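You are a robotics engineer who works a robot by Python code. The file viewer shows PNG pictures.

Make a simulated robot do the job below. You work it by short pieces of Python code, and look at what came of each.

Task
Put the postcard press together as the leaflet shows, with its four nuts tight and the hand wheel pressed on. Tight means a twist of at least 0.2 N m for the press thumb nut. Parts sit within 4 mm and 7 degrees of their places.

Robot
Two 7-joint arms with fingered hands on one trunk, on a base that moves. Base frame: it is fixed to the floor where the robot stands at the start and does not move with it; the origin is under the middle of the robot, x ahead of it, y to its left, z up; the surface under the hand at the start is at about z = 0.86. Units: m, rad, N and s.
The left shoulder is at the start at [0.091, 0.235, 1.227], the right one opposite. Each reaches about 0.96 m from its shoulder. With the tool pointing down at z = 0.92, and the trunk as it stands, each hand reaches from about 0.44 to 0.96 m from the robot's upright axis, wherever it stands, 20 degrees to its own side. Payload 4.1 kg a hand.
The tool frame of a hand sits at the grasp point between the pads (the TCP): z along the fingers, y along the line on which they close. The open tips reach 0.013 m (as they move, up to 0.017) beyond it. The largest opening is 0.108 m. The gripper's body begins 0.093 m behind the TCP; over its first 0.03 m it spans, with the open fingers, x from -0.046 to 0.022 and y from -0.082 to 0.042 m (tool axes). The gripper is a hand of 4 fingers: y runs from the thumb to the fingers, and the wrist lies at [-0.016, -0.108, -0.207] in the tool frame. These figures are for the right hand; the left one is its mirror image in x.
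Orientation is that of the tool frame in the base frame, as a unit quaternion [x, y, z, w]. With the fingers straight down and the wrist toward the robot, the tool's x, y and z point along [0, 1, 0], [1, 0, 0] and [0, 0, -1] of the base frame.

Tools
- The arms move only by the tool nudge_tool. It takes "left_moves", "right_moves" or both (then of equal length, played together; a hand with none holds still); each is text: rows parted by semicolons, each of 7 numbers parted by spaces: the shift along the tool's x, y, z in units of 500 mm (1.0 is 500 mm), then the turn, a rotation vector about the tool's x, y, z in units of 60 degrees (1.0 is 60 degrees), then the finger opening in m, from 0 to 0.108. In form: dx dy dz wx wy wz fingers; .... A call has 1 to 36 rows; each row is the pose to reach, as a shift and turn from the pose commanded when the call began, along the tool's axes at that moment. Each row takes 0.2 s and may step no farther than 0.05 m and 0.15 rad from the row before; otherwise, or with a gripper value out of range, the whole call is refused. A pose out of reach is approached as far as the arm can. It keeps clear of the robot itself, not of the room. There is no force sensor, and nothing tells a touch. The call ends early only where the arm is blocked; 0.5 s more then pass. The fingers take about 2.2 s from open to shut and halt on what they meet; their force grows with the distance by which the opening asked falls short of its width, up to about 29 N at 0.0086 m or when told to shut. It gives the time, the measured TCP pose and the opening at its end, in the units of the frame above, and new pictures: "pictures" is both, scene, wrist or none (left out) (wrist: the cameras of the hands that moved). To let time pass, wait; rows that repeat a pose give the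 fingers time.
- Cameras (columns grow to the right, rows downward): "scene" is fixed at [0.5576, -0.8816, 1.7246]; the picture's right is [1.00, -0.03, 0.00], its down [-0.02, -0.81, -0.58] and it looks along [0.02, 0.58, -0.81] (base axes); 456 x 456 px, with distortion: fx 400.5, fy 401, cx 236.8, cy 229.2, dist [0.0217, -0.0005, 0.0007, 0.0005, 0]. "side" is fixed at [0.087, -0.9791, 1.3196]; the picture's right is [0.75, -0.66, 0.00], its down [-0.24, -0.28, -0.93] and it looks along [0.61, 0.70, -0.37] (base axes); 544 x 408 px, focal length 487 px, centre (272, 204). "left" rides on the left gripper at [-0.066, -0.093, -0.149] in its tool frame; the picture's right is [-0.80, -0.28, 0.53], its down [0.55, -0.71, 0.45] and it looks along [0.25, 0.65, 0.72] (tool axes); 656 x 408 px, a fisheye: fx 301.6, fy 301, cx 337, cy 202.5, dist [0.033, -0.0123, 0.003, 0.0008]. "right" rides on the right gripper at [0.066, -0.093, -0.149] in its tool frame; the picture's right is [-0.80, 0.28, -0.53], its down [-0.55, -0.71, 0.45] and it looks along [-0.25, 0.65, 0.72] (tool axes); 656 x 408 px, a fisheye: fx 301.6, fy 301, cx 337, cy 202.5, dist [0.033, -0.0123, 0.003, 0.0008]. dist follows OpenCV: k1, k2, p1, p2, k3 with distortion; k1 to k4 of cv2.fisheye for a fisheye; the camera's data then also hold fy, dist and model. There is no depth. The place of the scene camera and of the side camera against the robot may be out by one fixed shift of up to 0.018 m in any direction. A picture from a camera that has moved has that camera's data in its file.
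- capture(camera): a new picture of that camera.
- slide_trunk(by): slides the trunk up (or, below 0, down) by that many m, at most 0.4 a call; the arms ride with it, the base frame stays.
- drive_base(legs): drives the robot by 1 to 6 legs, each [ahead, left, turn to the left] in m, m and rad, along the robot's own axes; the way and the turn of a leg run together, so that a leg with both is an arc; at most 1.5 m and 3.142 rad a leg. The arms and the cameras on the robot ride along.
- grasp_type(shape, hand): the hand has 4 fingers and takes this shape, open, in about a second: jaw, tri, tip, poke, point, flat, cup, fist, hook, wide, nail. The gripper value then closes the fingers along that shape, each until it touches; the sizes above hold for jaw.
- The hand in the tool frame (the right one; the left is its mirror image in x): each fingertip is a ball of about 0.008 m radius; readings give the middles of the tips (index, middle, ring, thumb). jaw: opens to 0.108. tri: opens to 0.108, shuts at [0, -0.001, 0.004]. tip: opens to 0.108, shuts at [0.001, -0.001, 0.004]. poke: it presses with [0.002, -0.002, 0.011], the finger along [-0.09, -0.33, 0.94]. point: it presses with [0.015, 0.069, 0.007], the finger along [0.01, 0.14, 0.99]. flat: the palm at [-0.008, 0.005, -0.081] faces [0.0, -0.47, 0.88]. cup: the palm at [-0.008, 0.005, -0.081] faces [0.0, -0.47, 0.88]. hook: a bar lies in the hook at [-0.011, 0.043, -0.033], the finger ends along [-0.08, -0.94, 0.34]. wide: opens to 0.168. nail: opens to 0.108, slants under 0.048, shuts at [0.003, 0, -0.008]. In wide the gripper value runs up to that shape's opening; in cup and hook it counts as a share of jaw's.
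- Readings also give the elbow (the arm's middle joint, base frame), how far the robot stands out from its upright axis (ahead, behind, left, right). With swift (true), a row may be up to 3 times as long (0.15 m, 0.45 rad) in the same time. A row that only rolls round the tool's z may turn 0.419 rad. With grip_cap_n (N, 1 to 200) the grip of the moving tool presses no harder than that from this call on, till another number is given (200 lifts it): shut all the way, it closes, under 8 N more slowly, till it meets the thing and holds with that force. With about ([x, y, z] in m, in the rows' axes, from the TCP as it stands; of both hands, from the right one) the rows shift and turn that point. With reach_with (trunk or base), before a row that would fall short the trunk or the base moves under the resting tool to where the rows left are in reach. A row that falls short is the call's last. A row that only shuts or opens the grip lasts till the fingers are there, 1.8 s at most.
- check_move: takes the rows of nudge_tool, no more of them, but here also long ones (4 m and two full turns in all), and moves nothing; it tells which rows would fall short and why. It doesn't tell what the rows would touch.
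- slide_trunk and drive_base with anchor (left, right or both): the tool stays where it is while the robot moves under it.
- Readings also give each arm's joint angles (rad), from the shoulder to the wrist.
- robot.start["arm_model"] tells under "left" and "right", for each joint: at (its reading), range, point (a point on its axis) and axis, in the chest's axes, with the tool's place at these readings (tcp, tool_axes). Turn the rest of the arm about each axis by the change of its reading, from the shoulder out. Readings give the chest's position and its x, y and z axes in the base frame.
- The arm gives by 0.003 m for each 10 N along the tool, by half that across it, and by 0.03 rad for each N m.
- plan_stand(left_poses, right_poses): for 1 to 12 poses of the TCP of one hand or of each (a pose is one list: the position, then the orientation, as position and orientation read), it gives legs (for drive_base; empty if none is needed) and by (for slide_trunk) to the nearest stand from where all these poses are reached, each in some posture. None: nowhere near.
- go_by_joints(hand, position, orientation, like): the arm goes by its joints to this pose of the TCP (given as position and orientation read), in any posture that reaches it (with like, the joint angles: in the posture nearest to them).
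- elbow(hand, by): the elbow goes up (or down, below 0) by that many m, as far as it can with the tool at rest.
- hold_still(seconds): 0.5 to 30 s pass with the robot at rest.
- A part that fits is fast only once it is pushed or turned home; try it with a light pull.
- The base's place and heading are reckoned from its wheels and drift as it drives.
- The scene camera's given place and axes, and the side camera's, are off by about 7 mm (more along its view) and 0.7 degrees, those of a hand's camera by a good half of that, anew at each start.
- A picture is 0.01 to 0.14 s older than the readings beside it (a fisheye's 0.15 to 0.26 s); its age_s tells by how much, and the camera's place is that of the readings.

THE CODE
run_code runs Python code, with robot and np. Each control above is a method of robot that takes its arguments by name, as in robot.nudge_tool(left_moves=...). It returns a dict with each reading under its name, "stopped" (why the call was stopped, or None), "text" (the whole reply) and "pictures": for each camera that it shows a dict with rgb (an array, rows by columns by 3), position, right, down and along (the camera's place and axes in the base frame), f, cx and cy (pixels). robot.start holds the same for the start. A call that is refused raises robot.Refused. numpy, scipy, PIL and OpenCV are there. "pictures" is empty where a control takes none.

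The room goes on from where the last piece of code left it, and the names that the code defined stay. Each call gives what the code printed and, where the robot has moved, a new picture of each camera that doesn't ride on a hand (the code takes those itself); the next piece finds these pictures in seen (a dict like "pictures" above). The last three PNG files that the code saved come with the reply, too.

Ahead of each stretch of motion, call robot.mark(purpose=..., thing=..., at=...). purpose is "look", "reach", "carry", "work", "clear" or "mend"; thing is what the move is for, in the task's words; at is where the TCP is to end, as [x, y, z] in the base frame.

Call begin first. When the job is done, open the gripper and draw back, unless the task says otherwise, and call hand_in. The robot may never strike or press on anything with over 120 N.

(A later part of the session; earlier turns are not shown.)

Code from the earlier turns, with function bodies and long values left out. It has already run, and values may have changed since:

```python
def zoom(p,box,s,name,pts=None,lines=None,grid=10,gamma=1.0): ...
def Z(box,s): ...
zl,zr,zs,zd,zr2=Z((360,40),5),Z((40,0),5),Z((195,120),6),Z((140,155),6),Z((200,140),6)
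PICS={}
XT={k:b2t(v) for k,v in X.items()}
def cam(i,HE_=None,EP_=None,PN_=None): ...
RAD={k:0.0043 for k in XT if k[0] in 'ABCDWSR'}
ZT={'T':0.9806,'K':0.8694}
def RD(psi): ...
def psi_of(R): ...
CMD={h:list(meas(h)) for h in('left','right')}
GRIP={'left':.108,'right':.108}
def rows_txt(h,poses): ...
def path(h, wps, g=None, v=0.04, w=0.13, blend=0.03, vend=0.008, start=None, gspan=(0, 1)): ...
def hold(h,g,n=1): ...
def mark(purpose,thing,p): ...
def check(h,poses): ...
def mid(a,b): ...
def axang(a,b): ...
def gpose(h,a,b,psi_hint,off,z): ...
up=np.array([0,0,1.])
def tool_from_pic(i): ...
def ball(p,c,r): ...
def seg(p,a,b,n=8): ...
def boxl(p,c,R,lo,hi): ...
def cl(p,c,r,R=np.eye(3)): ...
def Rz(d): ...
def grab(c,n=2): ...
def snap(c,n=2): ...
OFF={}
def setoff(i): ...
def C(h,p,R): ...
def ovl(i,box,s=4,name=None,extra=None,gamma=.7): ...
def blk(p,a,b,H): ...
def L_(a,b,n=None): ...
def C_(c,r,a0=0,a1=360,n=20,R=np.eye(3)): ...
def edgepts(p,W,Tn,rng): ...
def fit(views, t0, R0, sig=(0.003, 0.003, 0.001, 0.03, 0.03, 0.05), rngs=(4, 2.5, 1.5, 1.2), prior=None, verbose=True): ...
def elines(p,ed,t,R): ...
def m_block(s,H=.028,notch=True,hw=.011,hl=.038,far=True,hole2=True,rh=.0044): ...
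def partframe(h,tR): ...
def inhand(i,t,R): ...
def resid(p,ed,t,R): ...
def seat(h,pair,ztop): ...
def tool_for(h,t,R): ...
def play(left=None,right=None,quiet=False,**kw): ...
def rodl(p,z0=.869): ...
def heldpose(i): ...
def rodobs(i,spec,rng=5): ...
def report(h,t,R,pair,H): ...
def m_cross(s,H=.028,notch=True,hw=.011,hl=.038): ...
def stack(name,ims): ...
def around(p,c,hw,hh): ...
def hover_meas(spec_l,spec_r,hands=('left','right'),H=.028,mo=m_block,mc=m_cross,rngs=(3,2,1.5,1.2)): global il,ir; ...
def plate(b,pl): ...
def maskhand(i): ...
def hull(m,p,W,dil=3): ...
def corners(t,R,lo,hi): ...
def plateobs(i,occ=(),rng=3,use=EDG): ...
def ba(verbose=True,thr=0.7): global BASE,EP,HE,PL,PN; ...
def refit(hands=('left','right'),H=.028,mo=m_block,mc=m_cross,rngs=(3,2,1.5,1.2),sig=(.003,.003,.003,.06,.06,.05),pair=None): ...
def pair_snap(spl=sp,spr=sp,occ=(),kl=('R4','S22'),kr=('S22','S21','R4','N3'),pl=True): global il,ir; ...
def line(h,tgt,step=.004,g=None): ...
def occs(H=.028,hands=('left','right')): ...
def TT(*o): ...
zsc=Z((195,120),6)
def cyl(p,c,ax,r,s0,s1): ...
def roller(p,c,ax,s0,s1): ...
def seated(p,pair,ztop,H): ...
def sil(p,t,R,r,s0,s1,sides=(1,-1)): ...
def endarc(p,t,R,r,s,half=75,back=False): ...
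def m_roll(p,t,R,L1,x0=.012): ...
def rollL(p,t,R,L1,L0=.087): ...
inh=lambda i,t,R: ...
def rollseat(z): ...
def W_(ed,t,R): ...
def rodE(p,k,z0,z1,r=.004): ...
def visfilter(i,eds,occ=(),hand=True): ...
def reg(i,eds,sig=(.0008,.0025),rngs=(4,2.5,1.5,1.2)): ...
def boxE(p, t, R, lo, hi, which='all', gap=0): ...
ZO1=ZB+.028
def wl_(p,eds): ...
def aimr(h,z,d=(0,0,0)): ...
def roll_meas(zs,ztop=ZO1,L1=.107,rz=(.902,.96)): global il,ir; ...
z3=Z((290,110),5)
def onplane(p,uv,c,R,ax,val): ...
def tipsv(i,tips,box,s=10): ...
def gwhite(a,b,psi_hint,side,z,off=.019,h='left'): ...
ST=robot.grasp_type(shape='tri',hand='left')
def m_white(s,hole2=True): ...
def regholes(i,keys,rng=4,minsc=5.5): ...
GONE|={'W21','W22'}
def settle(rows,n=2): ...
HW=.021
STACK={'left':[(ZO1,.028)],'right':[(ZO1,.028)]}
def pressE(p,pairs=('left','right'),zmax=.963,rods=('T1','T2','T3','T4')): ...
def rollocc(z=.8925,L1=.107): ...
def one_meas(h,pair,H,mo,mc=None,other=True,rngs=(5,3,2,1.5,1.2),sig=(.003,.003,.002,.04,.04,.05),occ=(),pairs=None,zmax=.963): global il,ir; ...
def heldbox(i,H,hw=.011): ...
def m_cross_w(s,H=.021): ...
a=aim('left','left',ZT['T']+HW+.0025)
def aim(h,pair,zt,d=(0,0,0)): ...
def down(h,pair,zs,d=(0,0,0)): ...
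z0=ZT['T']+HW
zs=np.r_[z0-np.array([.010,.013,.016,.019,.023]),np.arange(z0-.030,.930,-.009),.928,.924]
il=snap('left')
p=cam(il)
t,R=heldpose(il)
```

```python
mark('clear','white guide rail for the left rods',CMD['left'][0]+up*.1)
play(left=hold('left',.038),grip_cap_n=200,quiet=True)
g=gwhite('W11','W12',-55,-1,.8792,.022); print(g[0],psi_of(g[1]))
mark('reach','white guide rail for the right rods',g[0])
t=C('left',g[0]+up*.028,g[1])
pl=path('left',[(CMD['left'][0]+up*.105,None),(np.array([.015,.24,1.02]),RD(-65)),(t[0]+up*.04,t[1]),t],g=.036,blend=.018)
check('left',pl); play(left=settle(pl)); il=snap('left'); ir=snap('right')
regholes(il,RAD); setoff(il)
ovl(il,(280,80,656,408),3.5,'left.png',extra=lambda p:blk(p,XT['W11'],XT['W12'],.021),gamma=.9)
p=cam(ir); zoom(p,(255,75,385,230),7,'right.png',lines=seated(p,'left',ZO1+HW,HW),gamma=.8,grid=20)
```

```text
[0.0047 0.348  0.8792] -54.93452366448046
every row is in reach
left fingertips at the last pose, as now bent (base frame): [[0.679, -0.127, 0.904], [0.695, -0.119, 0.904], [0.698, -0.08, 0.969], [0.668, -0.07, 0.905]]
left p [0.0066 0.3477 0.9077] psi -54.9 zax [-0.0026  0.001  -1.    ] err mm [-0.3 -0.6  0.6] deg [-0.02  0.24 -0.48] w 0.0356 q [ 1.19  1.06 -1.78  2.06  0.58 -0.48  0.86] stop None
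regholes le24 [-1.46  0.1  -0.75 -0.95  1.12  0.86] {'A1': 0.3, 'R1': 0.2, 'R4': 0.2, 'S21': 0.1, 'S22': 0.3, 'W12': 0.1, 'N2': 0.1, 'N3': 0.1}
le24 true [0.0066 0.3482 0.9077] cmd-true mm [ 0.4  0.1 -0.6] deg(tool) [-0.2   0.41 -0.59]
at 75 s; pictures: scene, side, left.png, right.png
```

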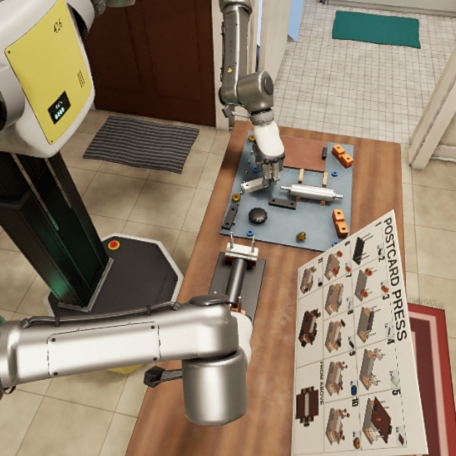

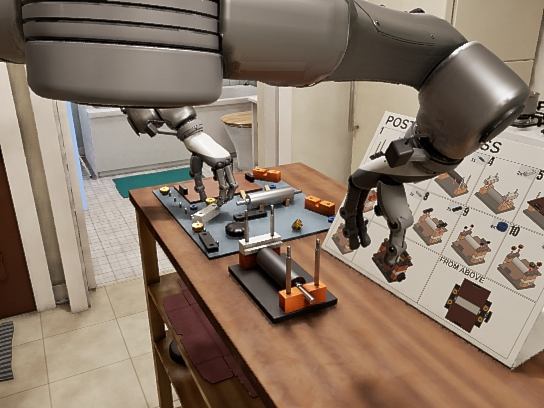

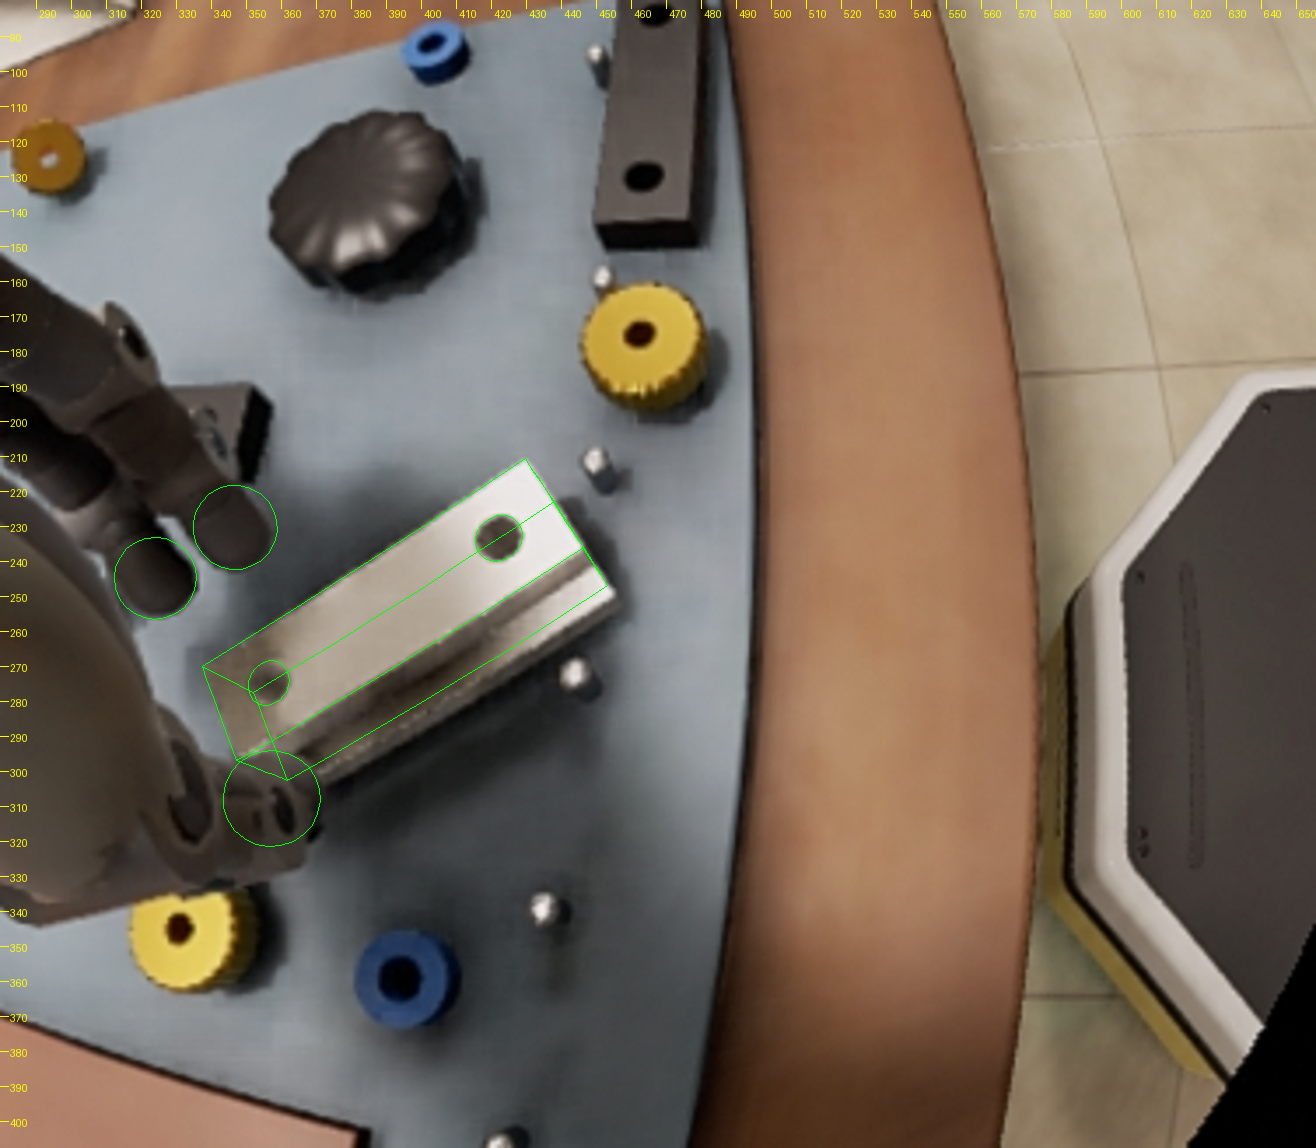

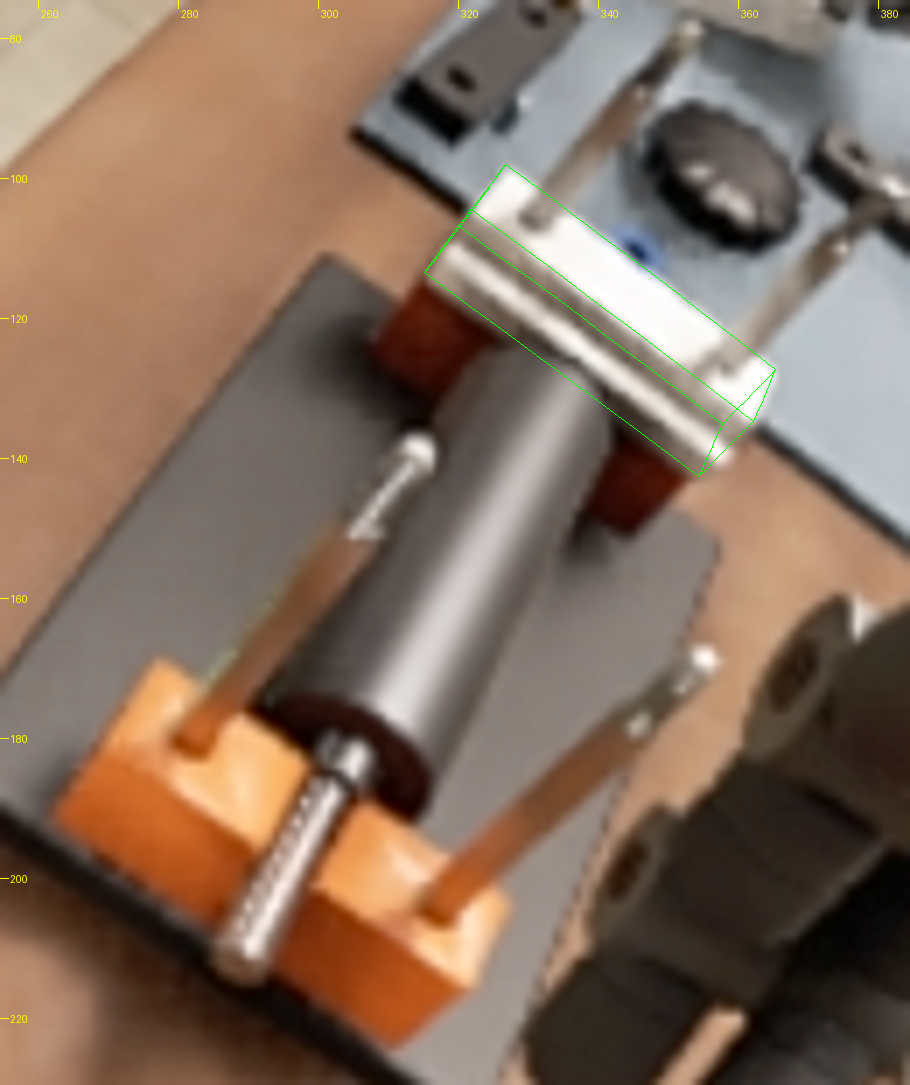

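```python
g=gwhite('W11','W12',-55,-1,.8787,.022); t=C('left',*g)
play(left=path('left',[(t[0]+up*.019,t[1]),t],v=.01,blend=.003,g=.034))
play(left=hold('left',0,4),grip_cap_n=15); print(ST['left_fingertips'])
GONE|={'W11','W12'}; STACK['left'].append((ZO1+HW,HW))
il=snap('left'); regholes(il,RAD); setoff(il); p=cam(il)
def m_white2(s):
    hw=.011; hl=.038
    return [L_([hl,-hw+.001,0],[hl,hw-.001,0]),L_([-.006,s*hw,0],[hl-.001,s*hw,0]),C_([.026,0,0],.0044),L_([-.004,s*.017,-.013],[hl-.001,s*.017,-.013]),L_([-.004,s*.017,-.009],[hl-.001,s*.017,-.009]),L_([-.03,-s*hw,0],[hl-.001,-s*hw,0]),C_([-.026,0,0],.0044,-70-s*20,70-s*20,10)]
R0=partframe('left',g[1]); ed=m_white2(-1)
t,R=fit([(p,ed)],mid('W11','W12'),R0,sig=(.003,.003,.0004,.01,.01,.06),rngs=(6,4,3,2,1.2)); print(resid(p,ed,t,R)); inhand(il,t,R)
ovl(il,(280,150,500,340),5.5,'left.png',extra=lambda p:elines(p,ed,t,R),gamma=.9)
```

```text
left p [0.0049 0.3475 0.8822] psi -54.4 zax [ 0.0073  0.0033 -1.    ] err mm [-0.1 -0.6  4.1] deg [ 0.11  0.03 -0.1 ] w 0.0343 q [ 1.11  1.03 -1.74  2.02  0.5  -0.48  0.88] stop None
left p [0.0045 0.3477 0.882 ] psi -54.4 zax [ 0.0028  0.0035 -1.    ] err mm [-0.6 -0.4  3.9] deg [ 0.12  0.29 -0.1 ] w 0.0241 q [ 1.11  1.03 -1.74  2.02  0.51 -0.48  0.88] stop None
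[[-0.0087, 0.0191, 0.0042], [0.0101, 0.0189, 0.0038], [0.0268, -0.008, -0.064], [0.0003, -0.021, 0.0029]]
regholes le25 [-0.4   0.29  0.27 -0.56 -0.37  0.02] {'R4': 0.1, 'S21': 0.1, 'S22': 0.1, 'N3': 0.1}
le25 true [0.0038 0.3477 0.8806] cmd-true mm [ 1.2  0.4 -2.4] deg(tool) [-0.15  0.14 -0.22]
fit t [-0.0118  0.3322  0.8854] d mm [-0.2 -0.7 -0.2] rot deg [-0.29 -0.57 -0.15] med 0.2 n 143 sd [0.16 0.15 0.31 0.39 0.46 0.33]
[-0.1, -0.1, 0.35, 0.7, -1.2, 0.0, 0.4]
in tool [-21.7   3.6  -4.9] rot [ 0.53  0.03 -0.52]
at 78 s; pictures: scene, side, left.png
```

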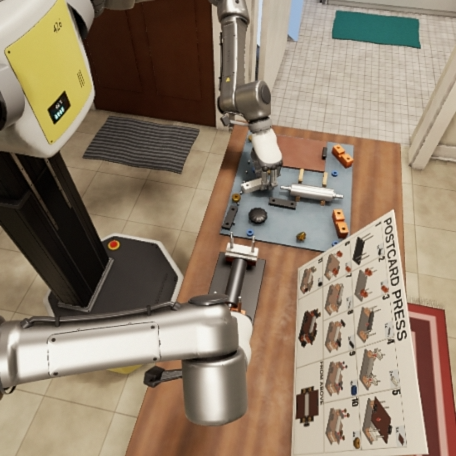

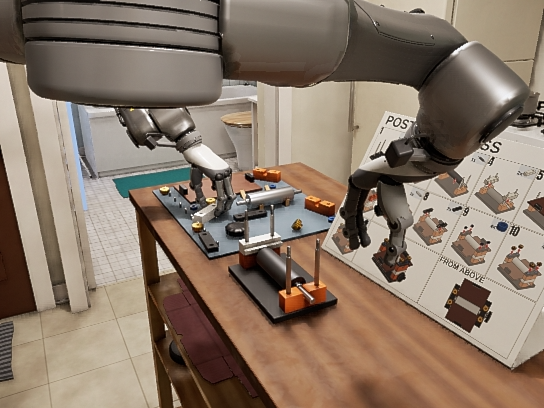

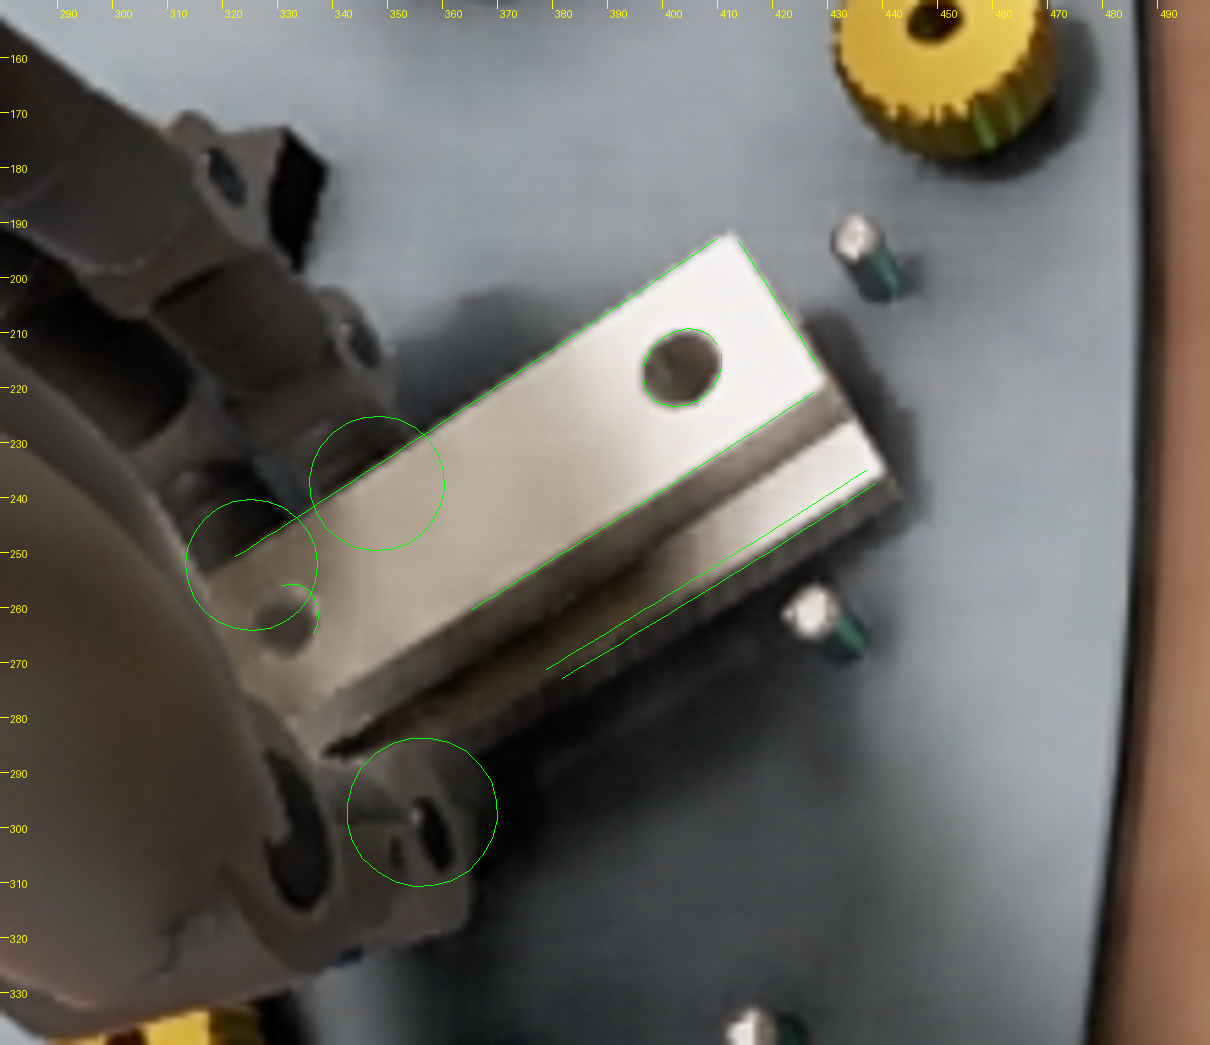

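```python
def m_white2(s):
    hw=.011; hl=.038
    return [L_([hl,-hw+.001,0],[hl,hw-.001,0]),L_([-.006,s*hw,0],[hl-.001,s*hw,0]),C_([.026,0,0],.0044),L_([.012,s*hw,-.009],[hl-.001,s*hw,-.009]),L_([-.03,-s*hw,0],[hl-.001,-s*hw,0]),C_([-.026,0,0],.0044,-70-s*20,70-s*20,10)]
def m_cross_w2(s,H=.021):
    hw=.011; hl=.038; f=-s
    return [L_([hl,-hw+.001,0],[hl,hw-.001,0]),L_([.003,f*hw,0],[hl-.001,f*hw,0]),L_([.005,-f*hw,0],[hl-.001,-f*hw,0]),C_([.026,0,0],.0044),L_([.0,f*hw,-H],[hl-.001,f*hw,-H]),L_([hl,f*hw,-.002],[hl,f*hw,-H+.002])]
OFF['left']=(np.array([.002,.0005,-.0005]),OFF['left'][1])
a=aim('left','right',ZT['T']+HW+.007); mark('carry','white guide rail for the right rods',a[0]-up*.085)
pl=path('left',[(CMD['left'][0]+up*.06,None),(np.array([.015,.22,1.035]),RD(-72)),(a[0]+up*.033,a[1]),a],blend=.02)
check('left',pl); play(left=settle(pl)); print(ST['left_fingertips'])
one_meas('left','right',HW,m_white2,m_cross_w2)
```

```text
every row is in reach
left fingertips at the last pose, as now bent (base frame): [[0.577, -0.525, 1.001], [0.596, -0.529, 1.001], [0.618, -0.507, 1.07], [0.596, -0.488, 1.002]]
left p [ 0.0187 -0.0727  1.0031] psi -89.8 zax [-0.0005  0.004  -1.    ] err mm [-0.5 -0.7 -0.2] deg [-0.14  0.14  0.06] w 0.0226 q [ 1.7   0.11 -1.66  1.31  1.84 -0.55 -0.14] stop None
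[[-0.0104, 0.0186, 0.0047], [0.0091, 0.019, 0.0043], [0.0272, -0.0036, -0.0711], [0.0003, -0.021, 0.0029]]
reg le26 [ 0.93  0.52 -0.27  0.08  3.41  0.68] [0.0, 0.0, -0.2, 0.2, 0.1, 0.0, -0.5, 0.1, -0.2, 0.4]
le26 true [ 0.0178 -0.0729  1.0021] cmd-true mm [1.4 0.9 1.2] deg(tool) [ 0.2   0.41 -0.1 ]
reg ri20 [-0.59 -0.69 -0.06  0.23  0.18  0.56] [-0.3, 0.3, -0.1, -0.1, 0.6, -0.1, 0.0, 0.1, -0.05, -0.4, 0.0, 0.0, -0.1, 0.7]
fit t [-0.0039 -0.0757  1.0068] d mm [-0.   0.8 -0.3] rot deg [ 1.42 -0.82 -0.83] med 0.28 n 237 sd [0.08 0.11 0.15 0.39 0.34 0.24]
in tool [-21.7   2.8  -4.6] rot [-0.9   0.85 -1.34]
left hole bottoms - tips mm [array([0.8, 1.1, 4.9]), array([0.8, 0.4, 5.4])] tilt deg [-0.56 -1.07]
[[0.0, -0.15, 0.35, -0.1, 0.2, 0.2], [0.0, 0.4, -0.1, 0.4, -0.1, -0.5]]
at 82 s; pictures: scene, side, a.png
```

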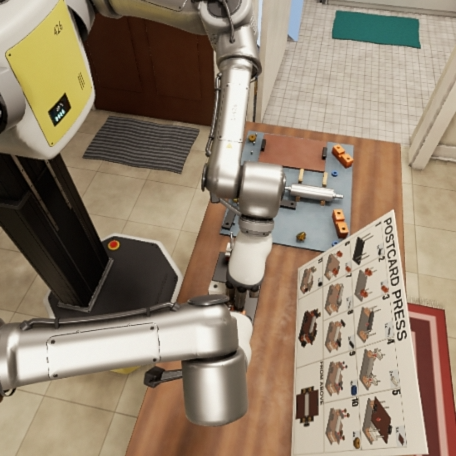

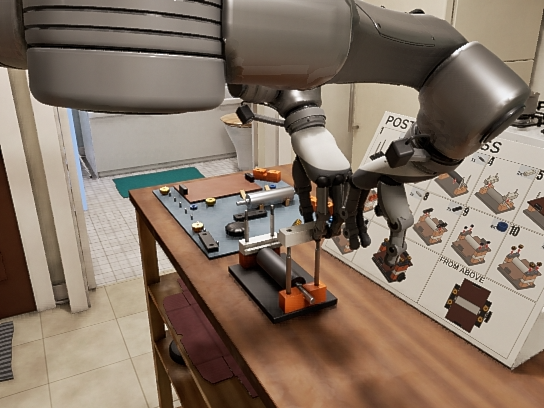

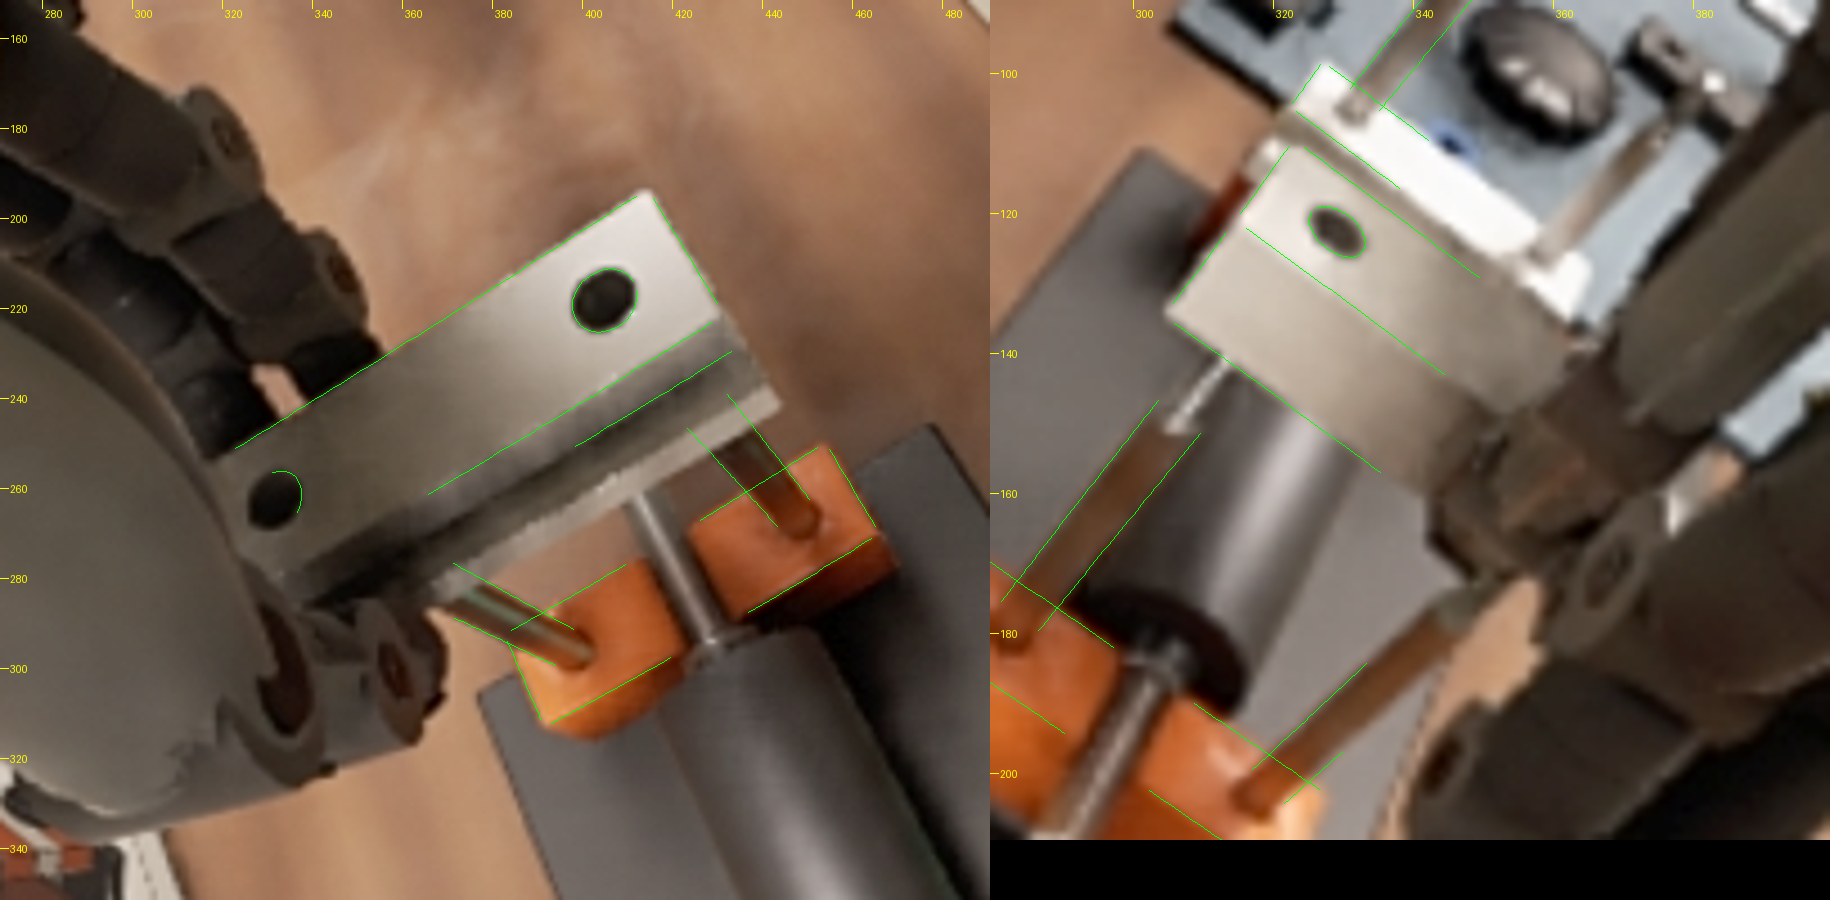

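```python
z0=ZT['T']+HW
play(left=settle(down('left','right',z0+np.array([.004,.002,-.001,-.004,-.007]))))
one_meas('left','right',HW,m_white2,m_cross_w2,rngs=(3,2,1.5,1.2),zmax=.945)
```

```text
left p [ 0.017  -0.0731  0.9914] psi -89.4 zax [-0.0144 -0.0138 -0.9998] err mm [-1.4 -0.9  0.5] deg [-0.1   0.38 -0.29] w 0.0226 q [ 1.68  0.11 -1.67  1.31  1.83 -0.52 -0.13] stop None
reg le27 [0.49 0.27 0.06 0.26 2.36 0.11] [0.0, 0.0, -0.3, 0.1, 0.1, 0.1, -0.5, 0.0, -0.45, 0.3]
le27 true [ 0.0155 -0.0729  0.9904] cmd-true mm [2.9 0.7 0.4] deg(tool) [-0.01  0.44 -0.33]
reg ri21 [-0.47 -0.62 -0.02 -0.01  0.3   0.18] [-0.3, 0.2, -0.1, 0.0, 0.55, -0.3, -0.1, 0.2, 0.05, -0.5, -0.1, 0.0, -0.2, 0.6]
fit t [-0.0061 -0.0756  0.9957] d mm [-0.   0.2  0.3] rot deg [ 0.07 -0.42 -0.06] med 0.2 n 241 sd [0.07 0.1  0.13 0.38 0.3  0.22]
in tool [-21.8   2.6  -4.9] rot [-0.97  1.26 -1.4 ]
left hole bottoms - tips mm [array([-1.5,  0.7, -6.1]), array([-1.5,  0.5, -5.8])] tilt deg [-0.38 -0.27]
[[-0.1, -0.05, 0.2, -0.1, 0.15, 0.05], [-0.1, 0.25, 0.0, 0.4, -0.1, -0.1]]
at 84 s; pictures: scene, side, a.png
```

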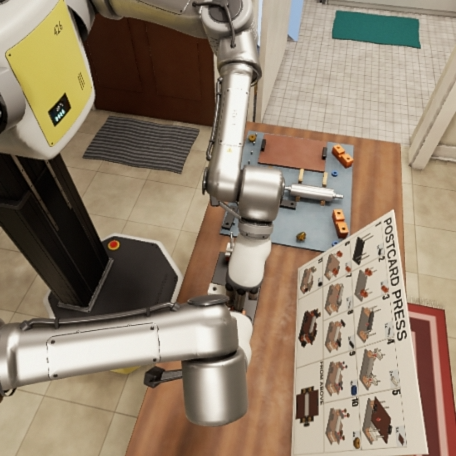

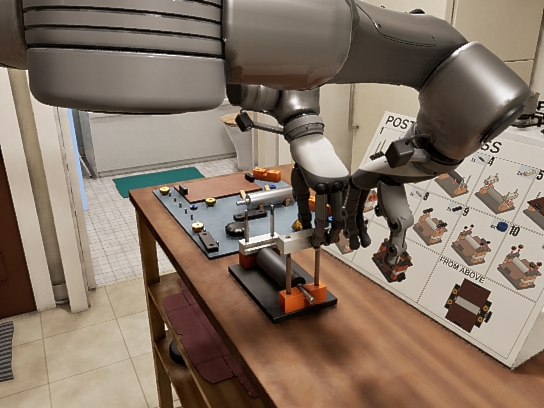

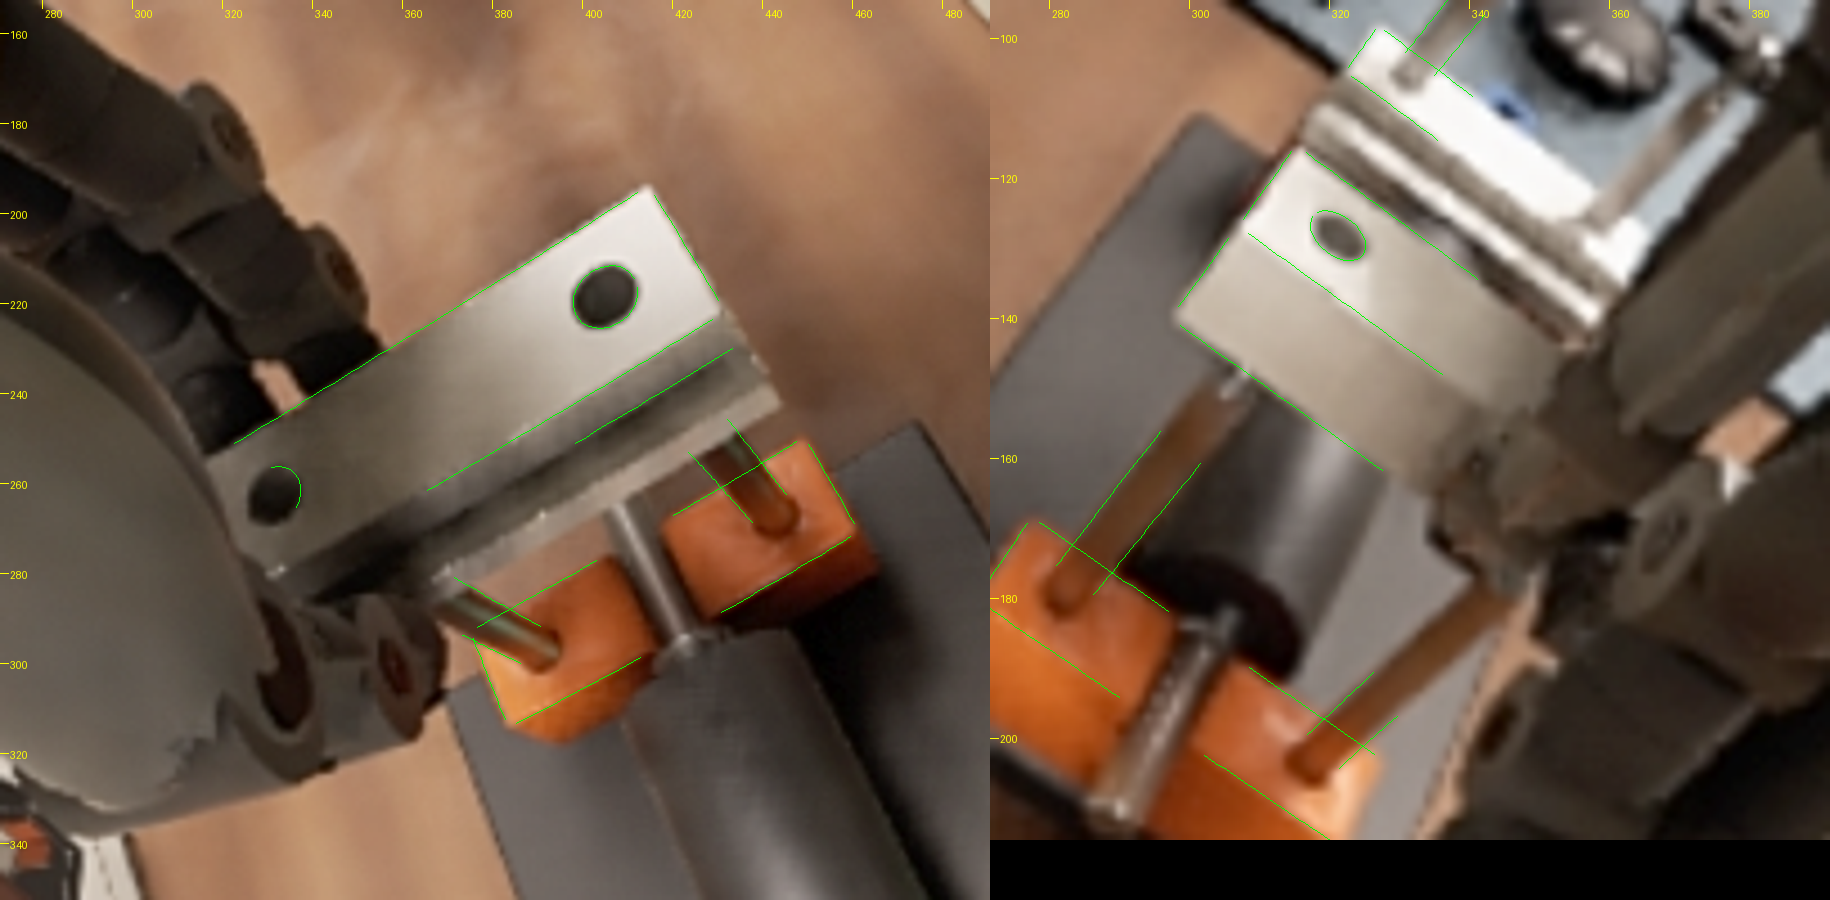

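```python
OFF['left']=(np.array([.0023,.0007,.0000]),OFF['left'][1])
zs=np.r_[z0-np.array([.008,.011,.014,.017,.020,.024]),np.arange(z0-.031,.927,-.009),.924,.9205]
play(left=settle(down('left','right',zs),1),grip_cap_n=11); print(ST['left_fingertips'])
il=snap('left'); ir=snap('right'); p=cam(il); t,R=heldpose(il)
a=zoom(p,(280,120,500,340),4,None,lines=rodl(p,.92)+elines(p,m_white2(-1),t,R),gamma=.8,grid=20)
p=cam(ir); stack('a.png',[a,zoom(p,(255,95,385,230),6.5,None,lines=seated(p,'right',ZO1+HW,HW),gamma=.8,grid=20)])
# bed geometry from the earlier pictures
for nm_,o in(('near-right',(('le0',zl(647,949)),('ri0',zr(345,343)),('le3',z3(480,607)))),('near-left',(('le0',zl(245,1107)),('ri0',zr(197,166)),('sc0',zsc(418,83)))),('far-left',(('le0',zl(113,631)),('ri0',zr(610,42)),('le11',(343.5,145.5)))),('far-right',(('le0',zl(430,481)),('le11',Z((330,190),6)(385,262)),('le3',z3(143,12))))): print(nm_,end=' '); TT(*o)
```

```text
left p [ 0.0191 -0.0746  0.9169] psi -89.1 zax [-0.0161 -0.0161 -0.9997] err mm [-0.3 -2.   1.9] deg [ 0.04  0.1  -0.24] w 0.0235 q [ 1.55  0.03 -1.71  1.18  1.79 -0.49 -0.21] stop None
[[-0.0103, 0.0177, 0.0044], [0.0105, 0.0192, 0.0043], [0.0272, -0.0036, -0.0711], [0.0005, -0.0214, 0.0028]]
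near-right [-0.0203  0.4283  0.8717] [np.float64(0.31), np.float64(0.26), np.float64(0.98)]
near-left [-0.0215  0.5597  0.8714] [np.float64(0.29), np.float64(0.25), np.float64(0.1)]
far-left [0.1778 0.5619 0.8715] [np.float64(0.54), np.float64(0.43), np.float64(0.98)]
far-right [0.179  0.4315 0.8713] [np.float64(0.34), np.float64(0.45), np.float64(0.23)]
at 87 s; pictures: scene, side, a.png
```

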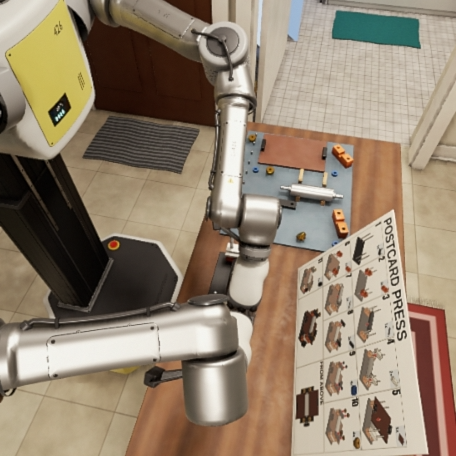

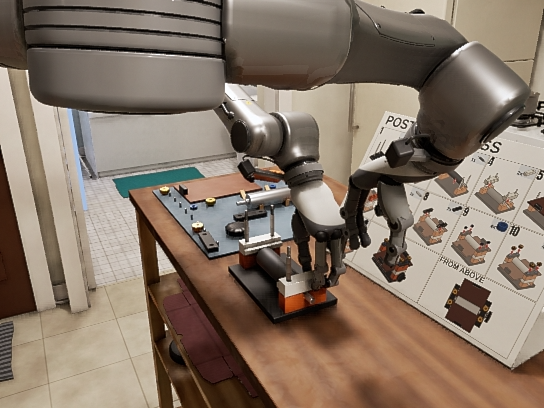

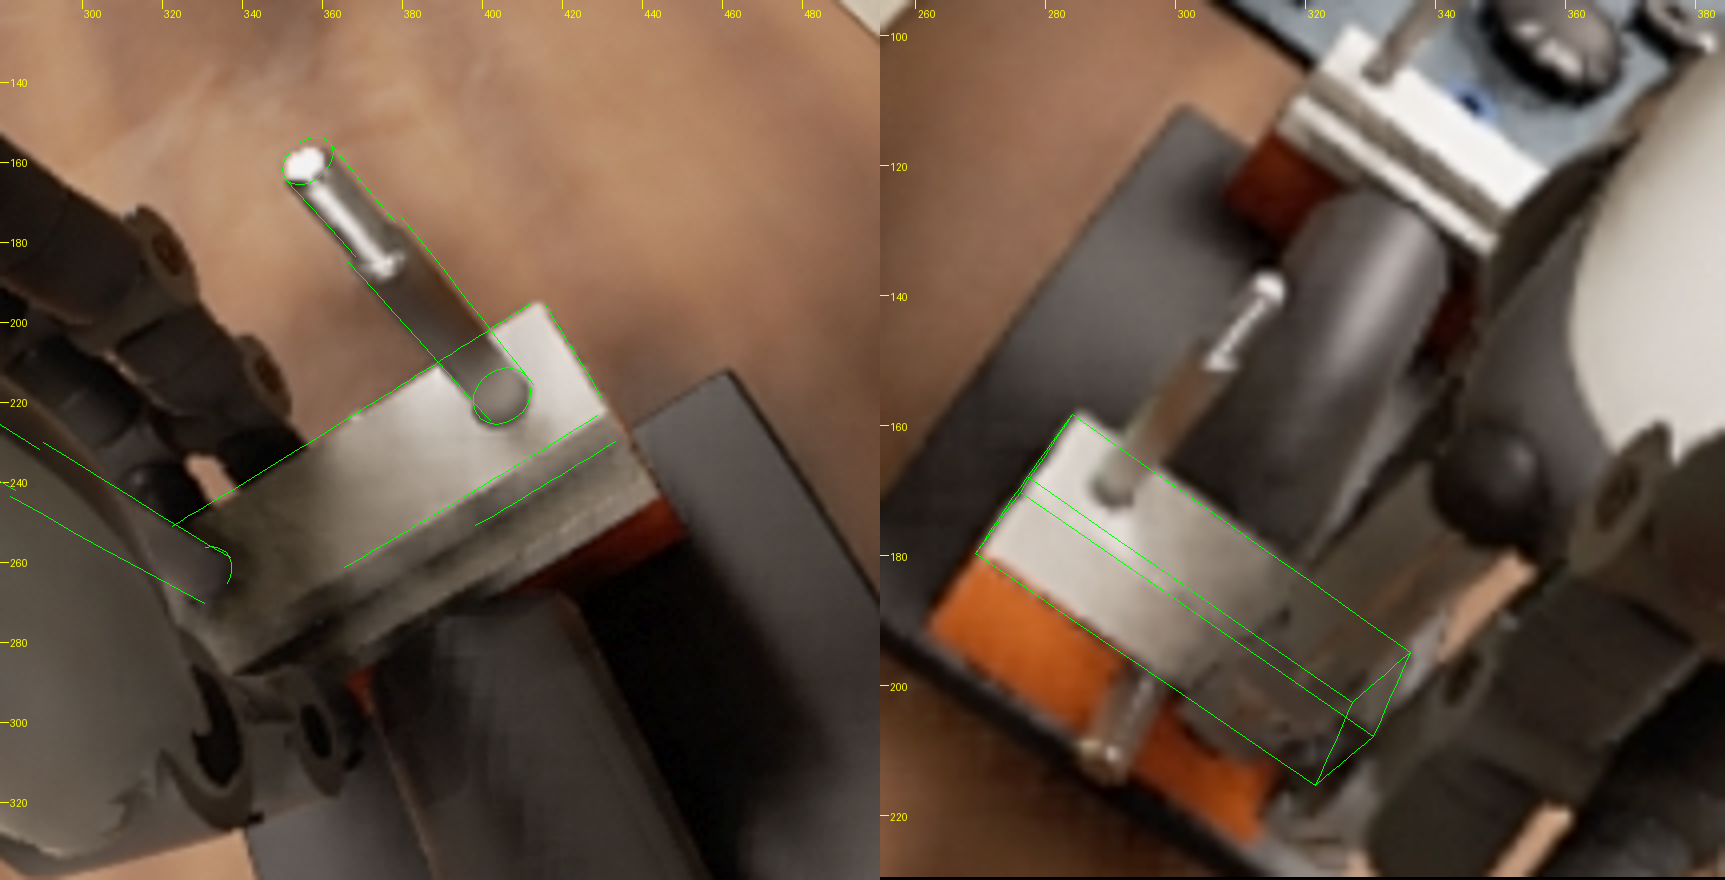

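```python
STACK['right'].append((ZO1+HW,HW))
bc=np.array([.0788,.4953,.8715]); bR=Rz(.8)
def bedL(p,t,R,hh=.018,hw=.020,x0=.088,x1=.098):
    return boxl(p,t,R,[-.1,-.0655,-.006],[.1,.0655,0])+boxl(p,t,R,[x0,-hw,0],[x1,hw,hh])+boxl(p,t,R,[-x1,-hw,0],[-x0,hw,hh])
def two(name,spec):
    stack(name,[zoom(cam(i),around(cam(i),bc+bR@[sx*.093,0,.008],int(280/s),int(280/s)),s,None,lines=bedL(cam(i),bc,bR),gamma=.6,grid=0) for i,sx,s in spec])
two('a.png',[('le11',1,8),('le12',1,7),('ri3',1,12)]); two('b.png',[('le0',-1,12),('ri0',-1,14),('ri2',-1,14)])
```

```text
at 87 s; pictures: a.png, b.png
```

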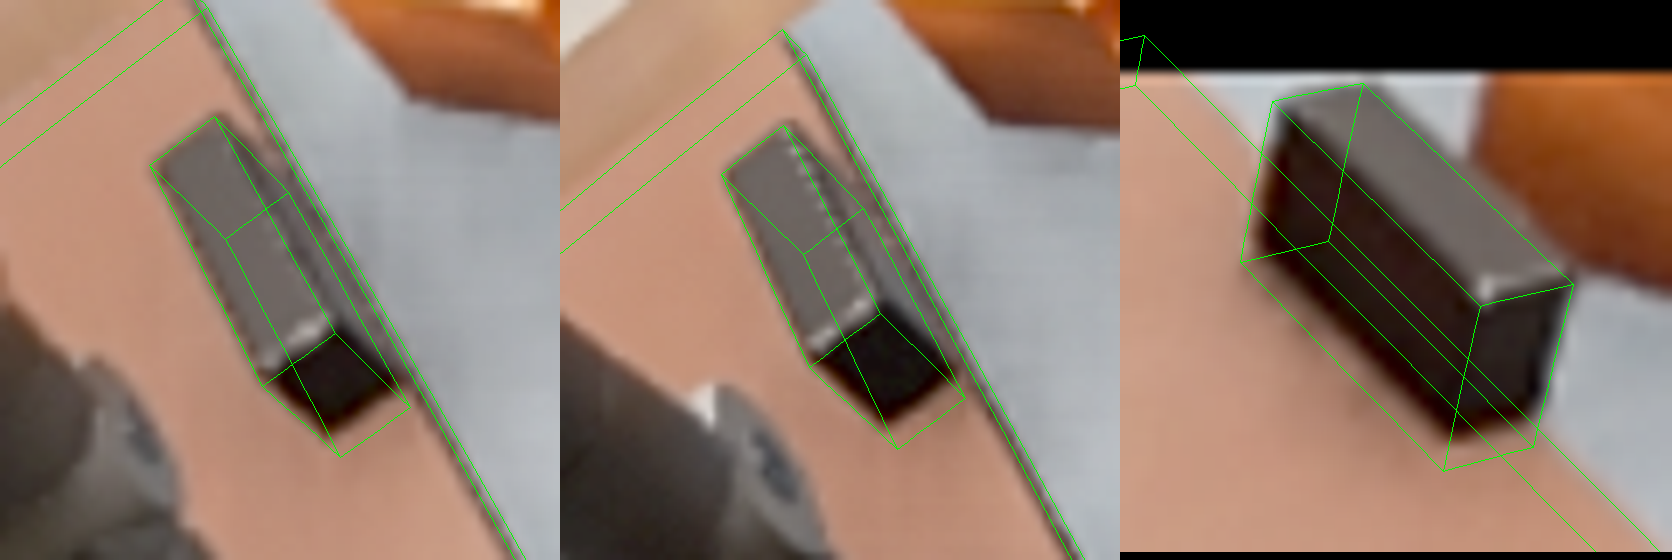

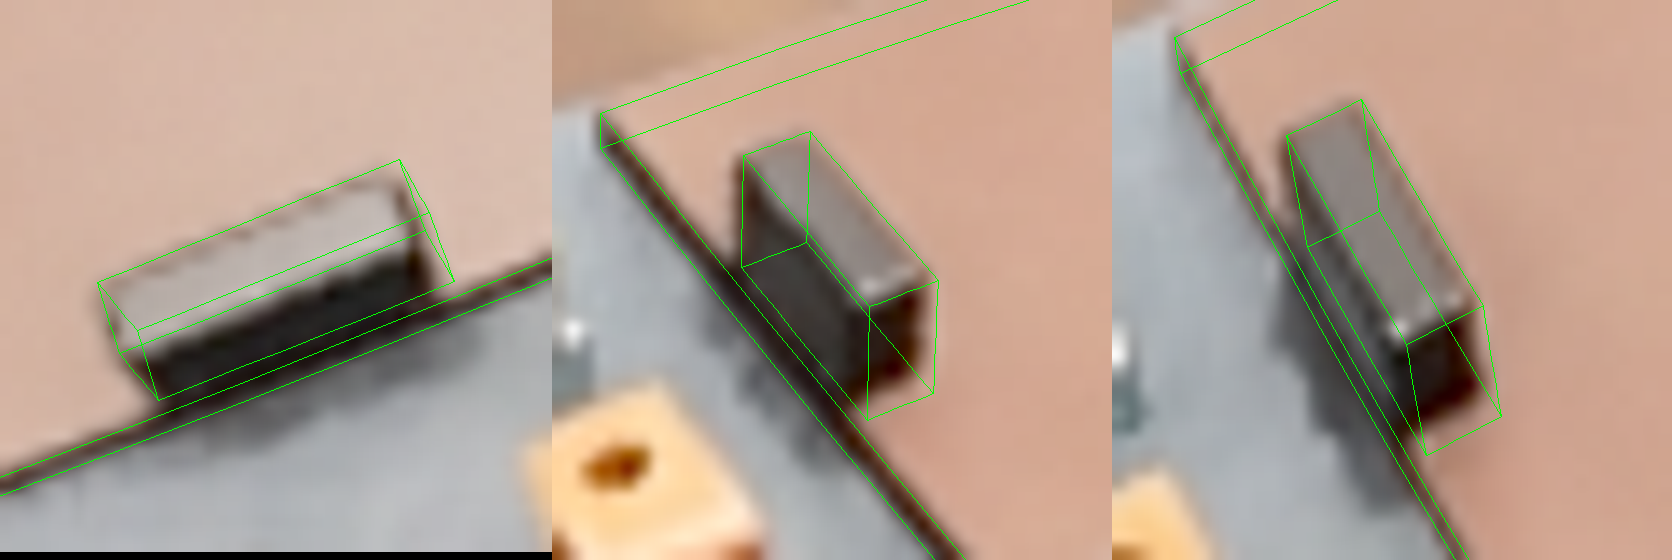

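```python
mark('clear','white guide rail for the right rods',CMD['left'][0]+up*.11)
play(left=hold('left',.038),grip_cap_n=200,quiet=True)
def bedgrip(t,R):
    yaw=np.degrees(np.arctan2(R[1,0],R[0,0]))
    return {'left':(t+R@[.094-.001,0,.0155],RD(yaw-90)),'right':(t+R@[-.094-.001,0,.0155],RD(yaw+90))}
G=bedgrip(bc,bR); OFF['left']=(np.array([.001,.001,-.001]),OFF['left'][1]); OFF['right']=(np.array([.001,.0015,.0005]),OFF['right'][1])
tl=C('left',G['left'][0]+up*.03,G['left'][1]); tr=C('right',G['right'][0]+up*.03,G['right'][1])
mark('reach','bed',G['right'][0])
pl=path('left',[(CMD['left'][0]+up*.115,None),(np.array([.10,.13,1.04]),None),(tl[0]+[0,-.03,.08],tl[1]),tl],g=.05,blend=.018,gspan=(.3,.8))
pr_=path('right',[(np.array([-.03,.10,1.04]),None),(tr[0]+[0,-.05,.09],tr[1]),tr],g=.05,blend=.025)
pr_=[(CMD['right'][0],CMD['right'][1],GRIP['right'])]*6+pr_
n=max(len(pl),len(pr_))+2; pl+=[pl[-1]]*(n-len(pl)); pr_+=[pr_[-1]]*(n-len(pr_)); print(n)
print(np.array([a[0]-b[0] for a,b in zip(pl,pr_)])[::2].round(2).tolist())
print(robot.check_move(left_moves=rows_txt('left',pl),right_moves=rows_txt('right',pr_))['text'][:300])
```

```text
30
[[-0.0, 0.14, -0.1], [-0.0, 0.14, -0.03], [0.02, 0.18, 0.0], [0.05, 0.24, 0.01], [0.09, 0.24, 0.01], [0.12, 0.24, -0.0], [0.15, 0.24, -0.02], [0.18, 0.24, -0.03], [0.19, 0.24, -0.03], [0.2, 0.22, -0.05], [0.19, 0.15, -0.09], [0.19, 0.08, -0.09], [0.19, 0.03, -0.05], [0.19, 0.01, -0.01], [0.19, 0.0, -0.0]]
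every row is in reach
left fingertips at the last pose, as now bent (base frame): [[0.858, -0.015, 0.912], [0.876, -0.019, 0.913], [0.9, 0.011, 0.977], [0.88, 0.035, 0.914]]
right fingertips at the last pose, as now bent (base frame): [[0.686, 0.081, 0.912], [0.704, 0.078, 0.913], [0.713, 0.039, 0.9
at 89 s; pictures: scene, side
```

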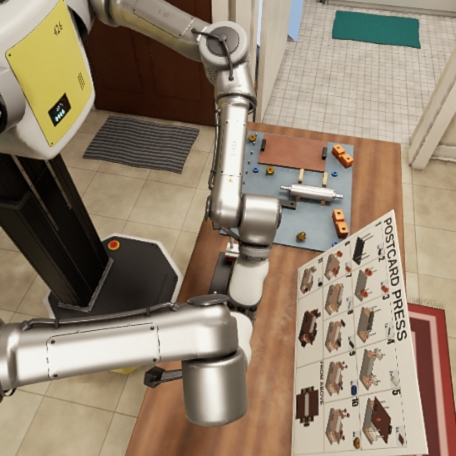

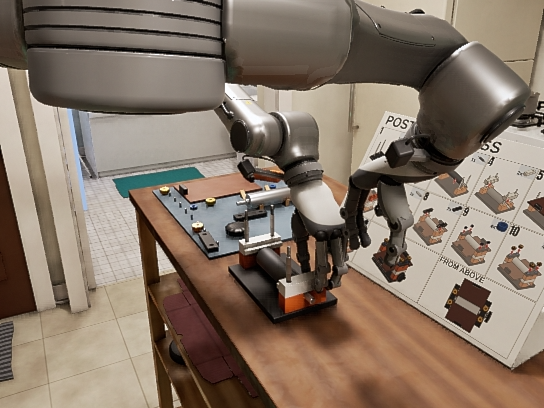

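```python
play(left=pl,right=pr_); il=snap('left'); ir=snap('right')
for i in(il,ir):
    regholes(i,RAD); setoff(i); ovl(i,(130,60,600,408),3,PICS[i]['cam']+'.png',extra=lambda p:bedL(p,bc,bR,.0195,.018,.089,.099),gamma=.8)
```

```text
left p [0.1752 0.4954 0.9161] psi -89.1 zax [ 0.0002 -0.002  -1.    ] err mm [ 2.4 -2.2  0.1] deg [-0.11  0.43 -0.23] w 0.0484 q [ 1.2   0.84 -1.33  1.01  2.22 -1.11 -1.39] stop None
right p [-0.0142  0.4955  0.9179] psi 90.9 zax [ 0.0025 -0.0037 -1.    ] err mm [ 1.  -0.   0.4] deg [-0.04  0.09 -0.21] w 0.0488 q [ 1.31  0.08 -1.44  1.38  1.31 -0.76 -0.05] stop None
regholes le29 [ 0.72  1.94 -0.01 -0.06  1.76  2.17] {'B2': 0.2, 'R1': 0.1, 'R3': 0.2, 'R4': 0.4, 'S11': 3.6, 'S12': 0.8, 'N2': 0.1, 'N3': 0.3}
le29 true [0.1738 0.4981 0.9157] cmd-true mm [-1.  -0.5  0.3] deg(tool) [ 0.09  0.57 -0.31]
regholes ri23 [ 0.49 -0.35  3.34  3.14 -1.52 -0.34] {'A1': 0.1, 'R1': 0.1}
ri23 true [-0.0148  0.4957  0.9173] cmd-true mm [-0.4 -0.2  0.2] deg(tool) [ 0.2  -0.24 -0.32]
at 96 s; pictures: scene, side, left.png, right.png
```

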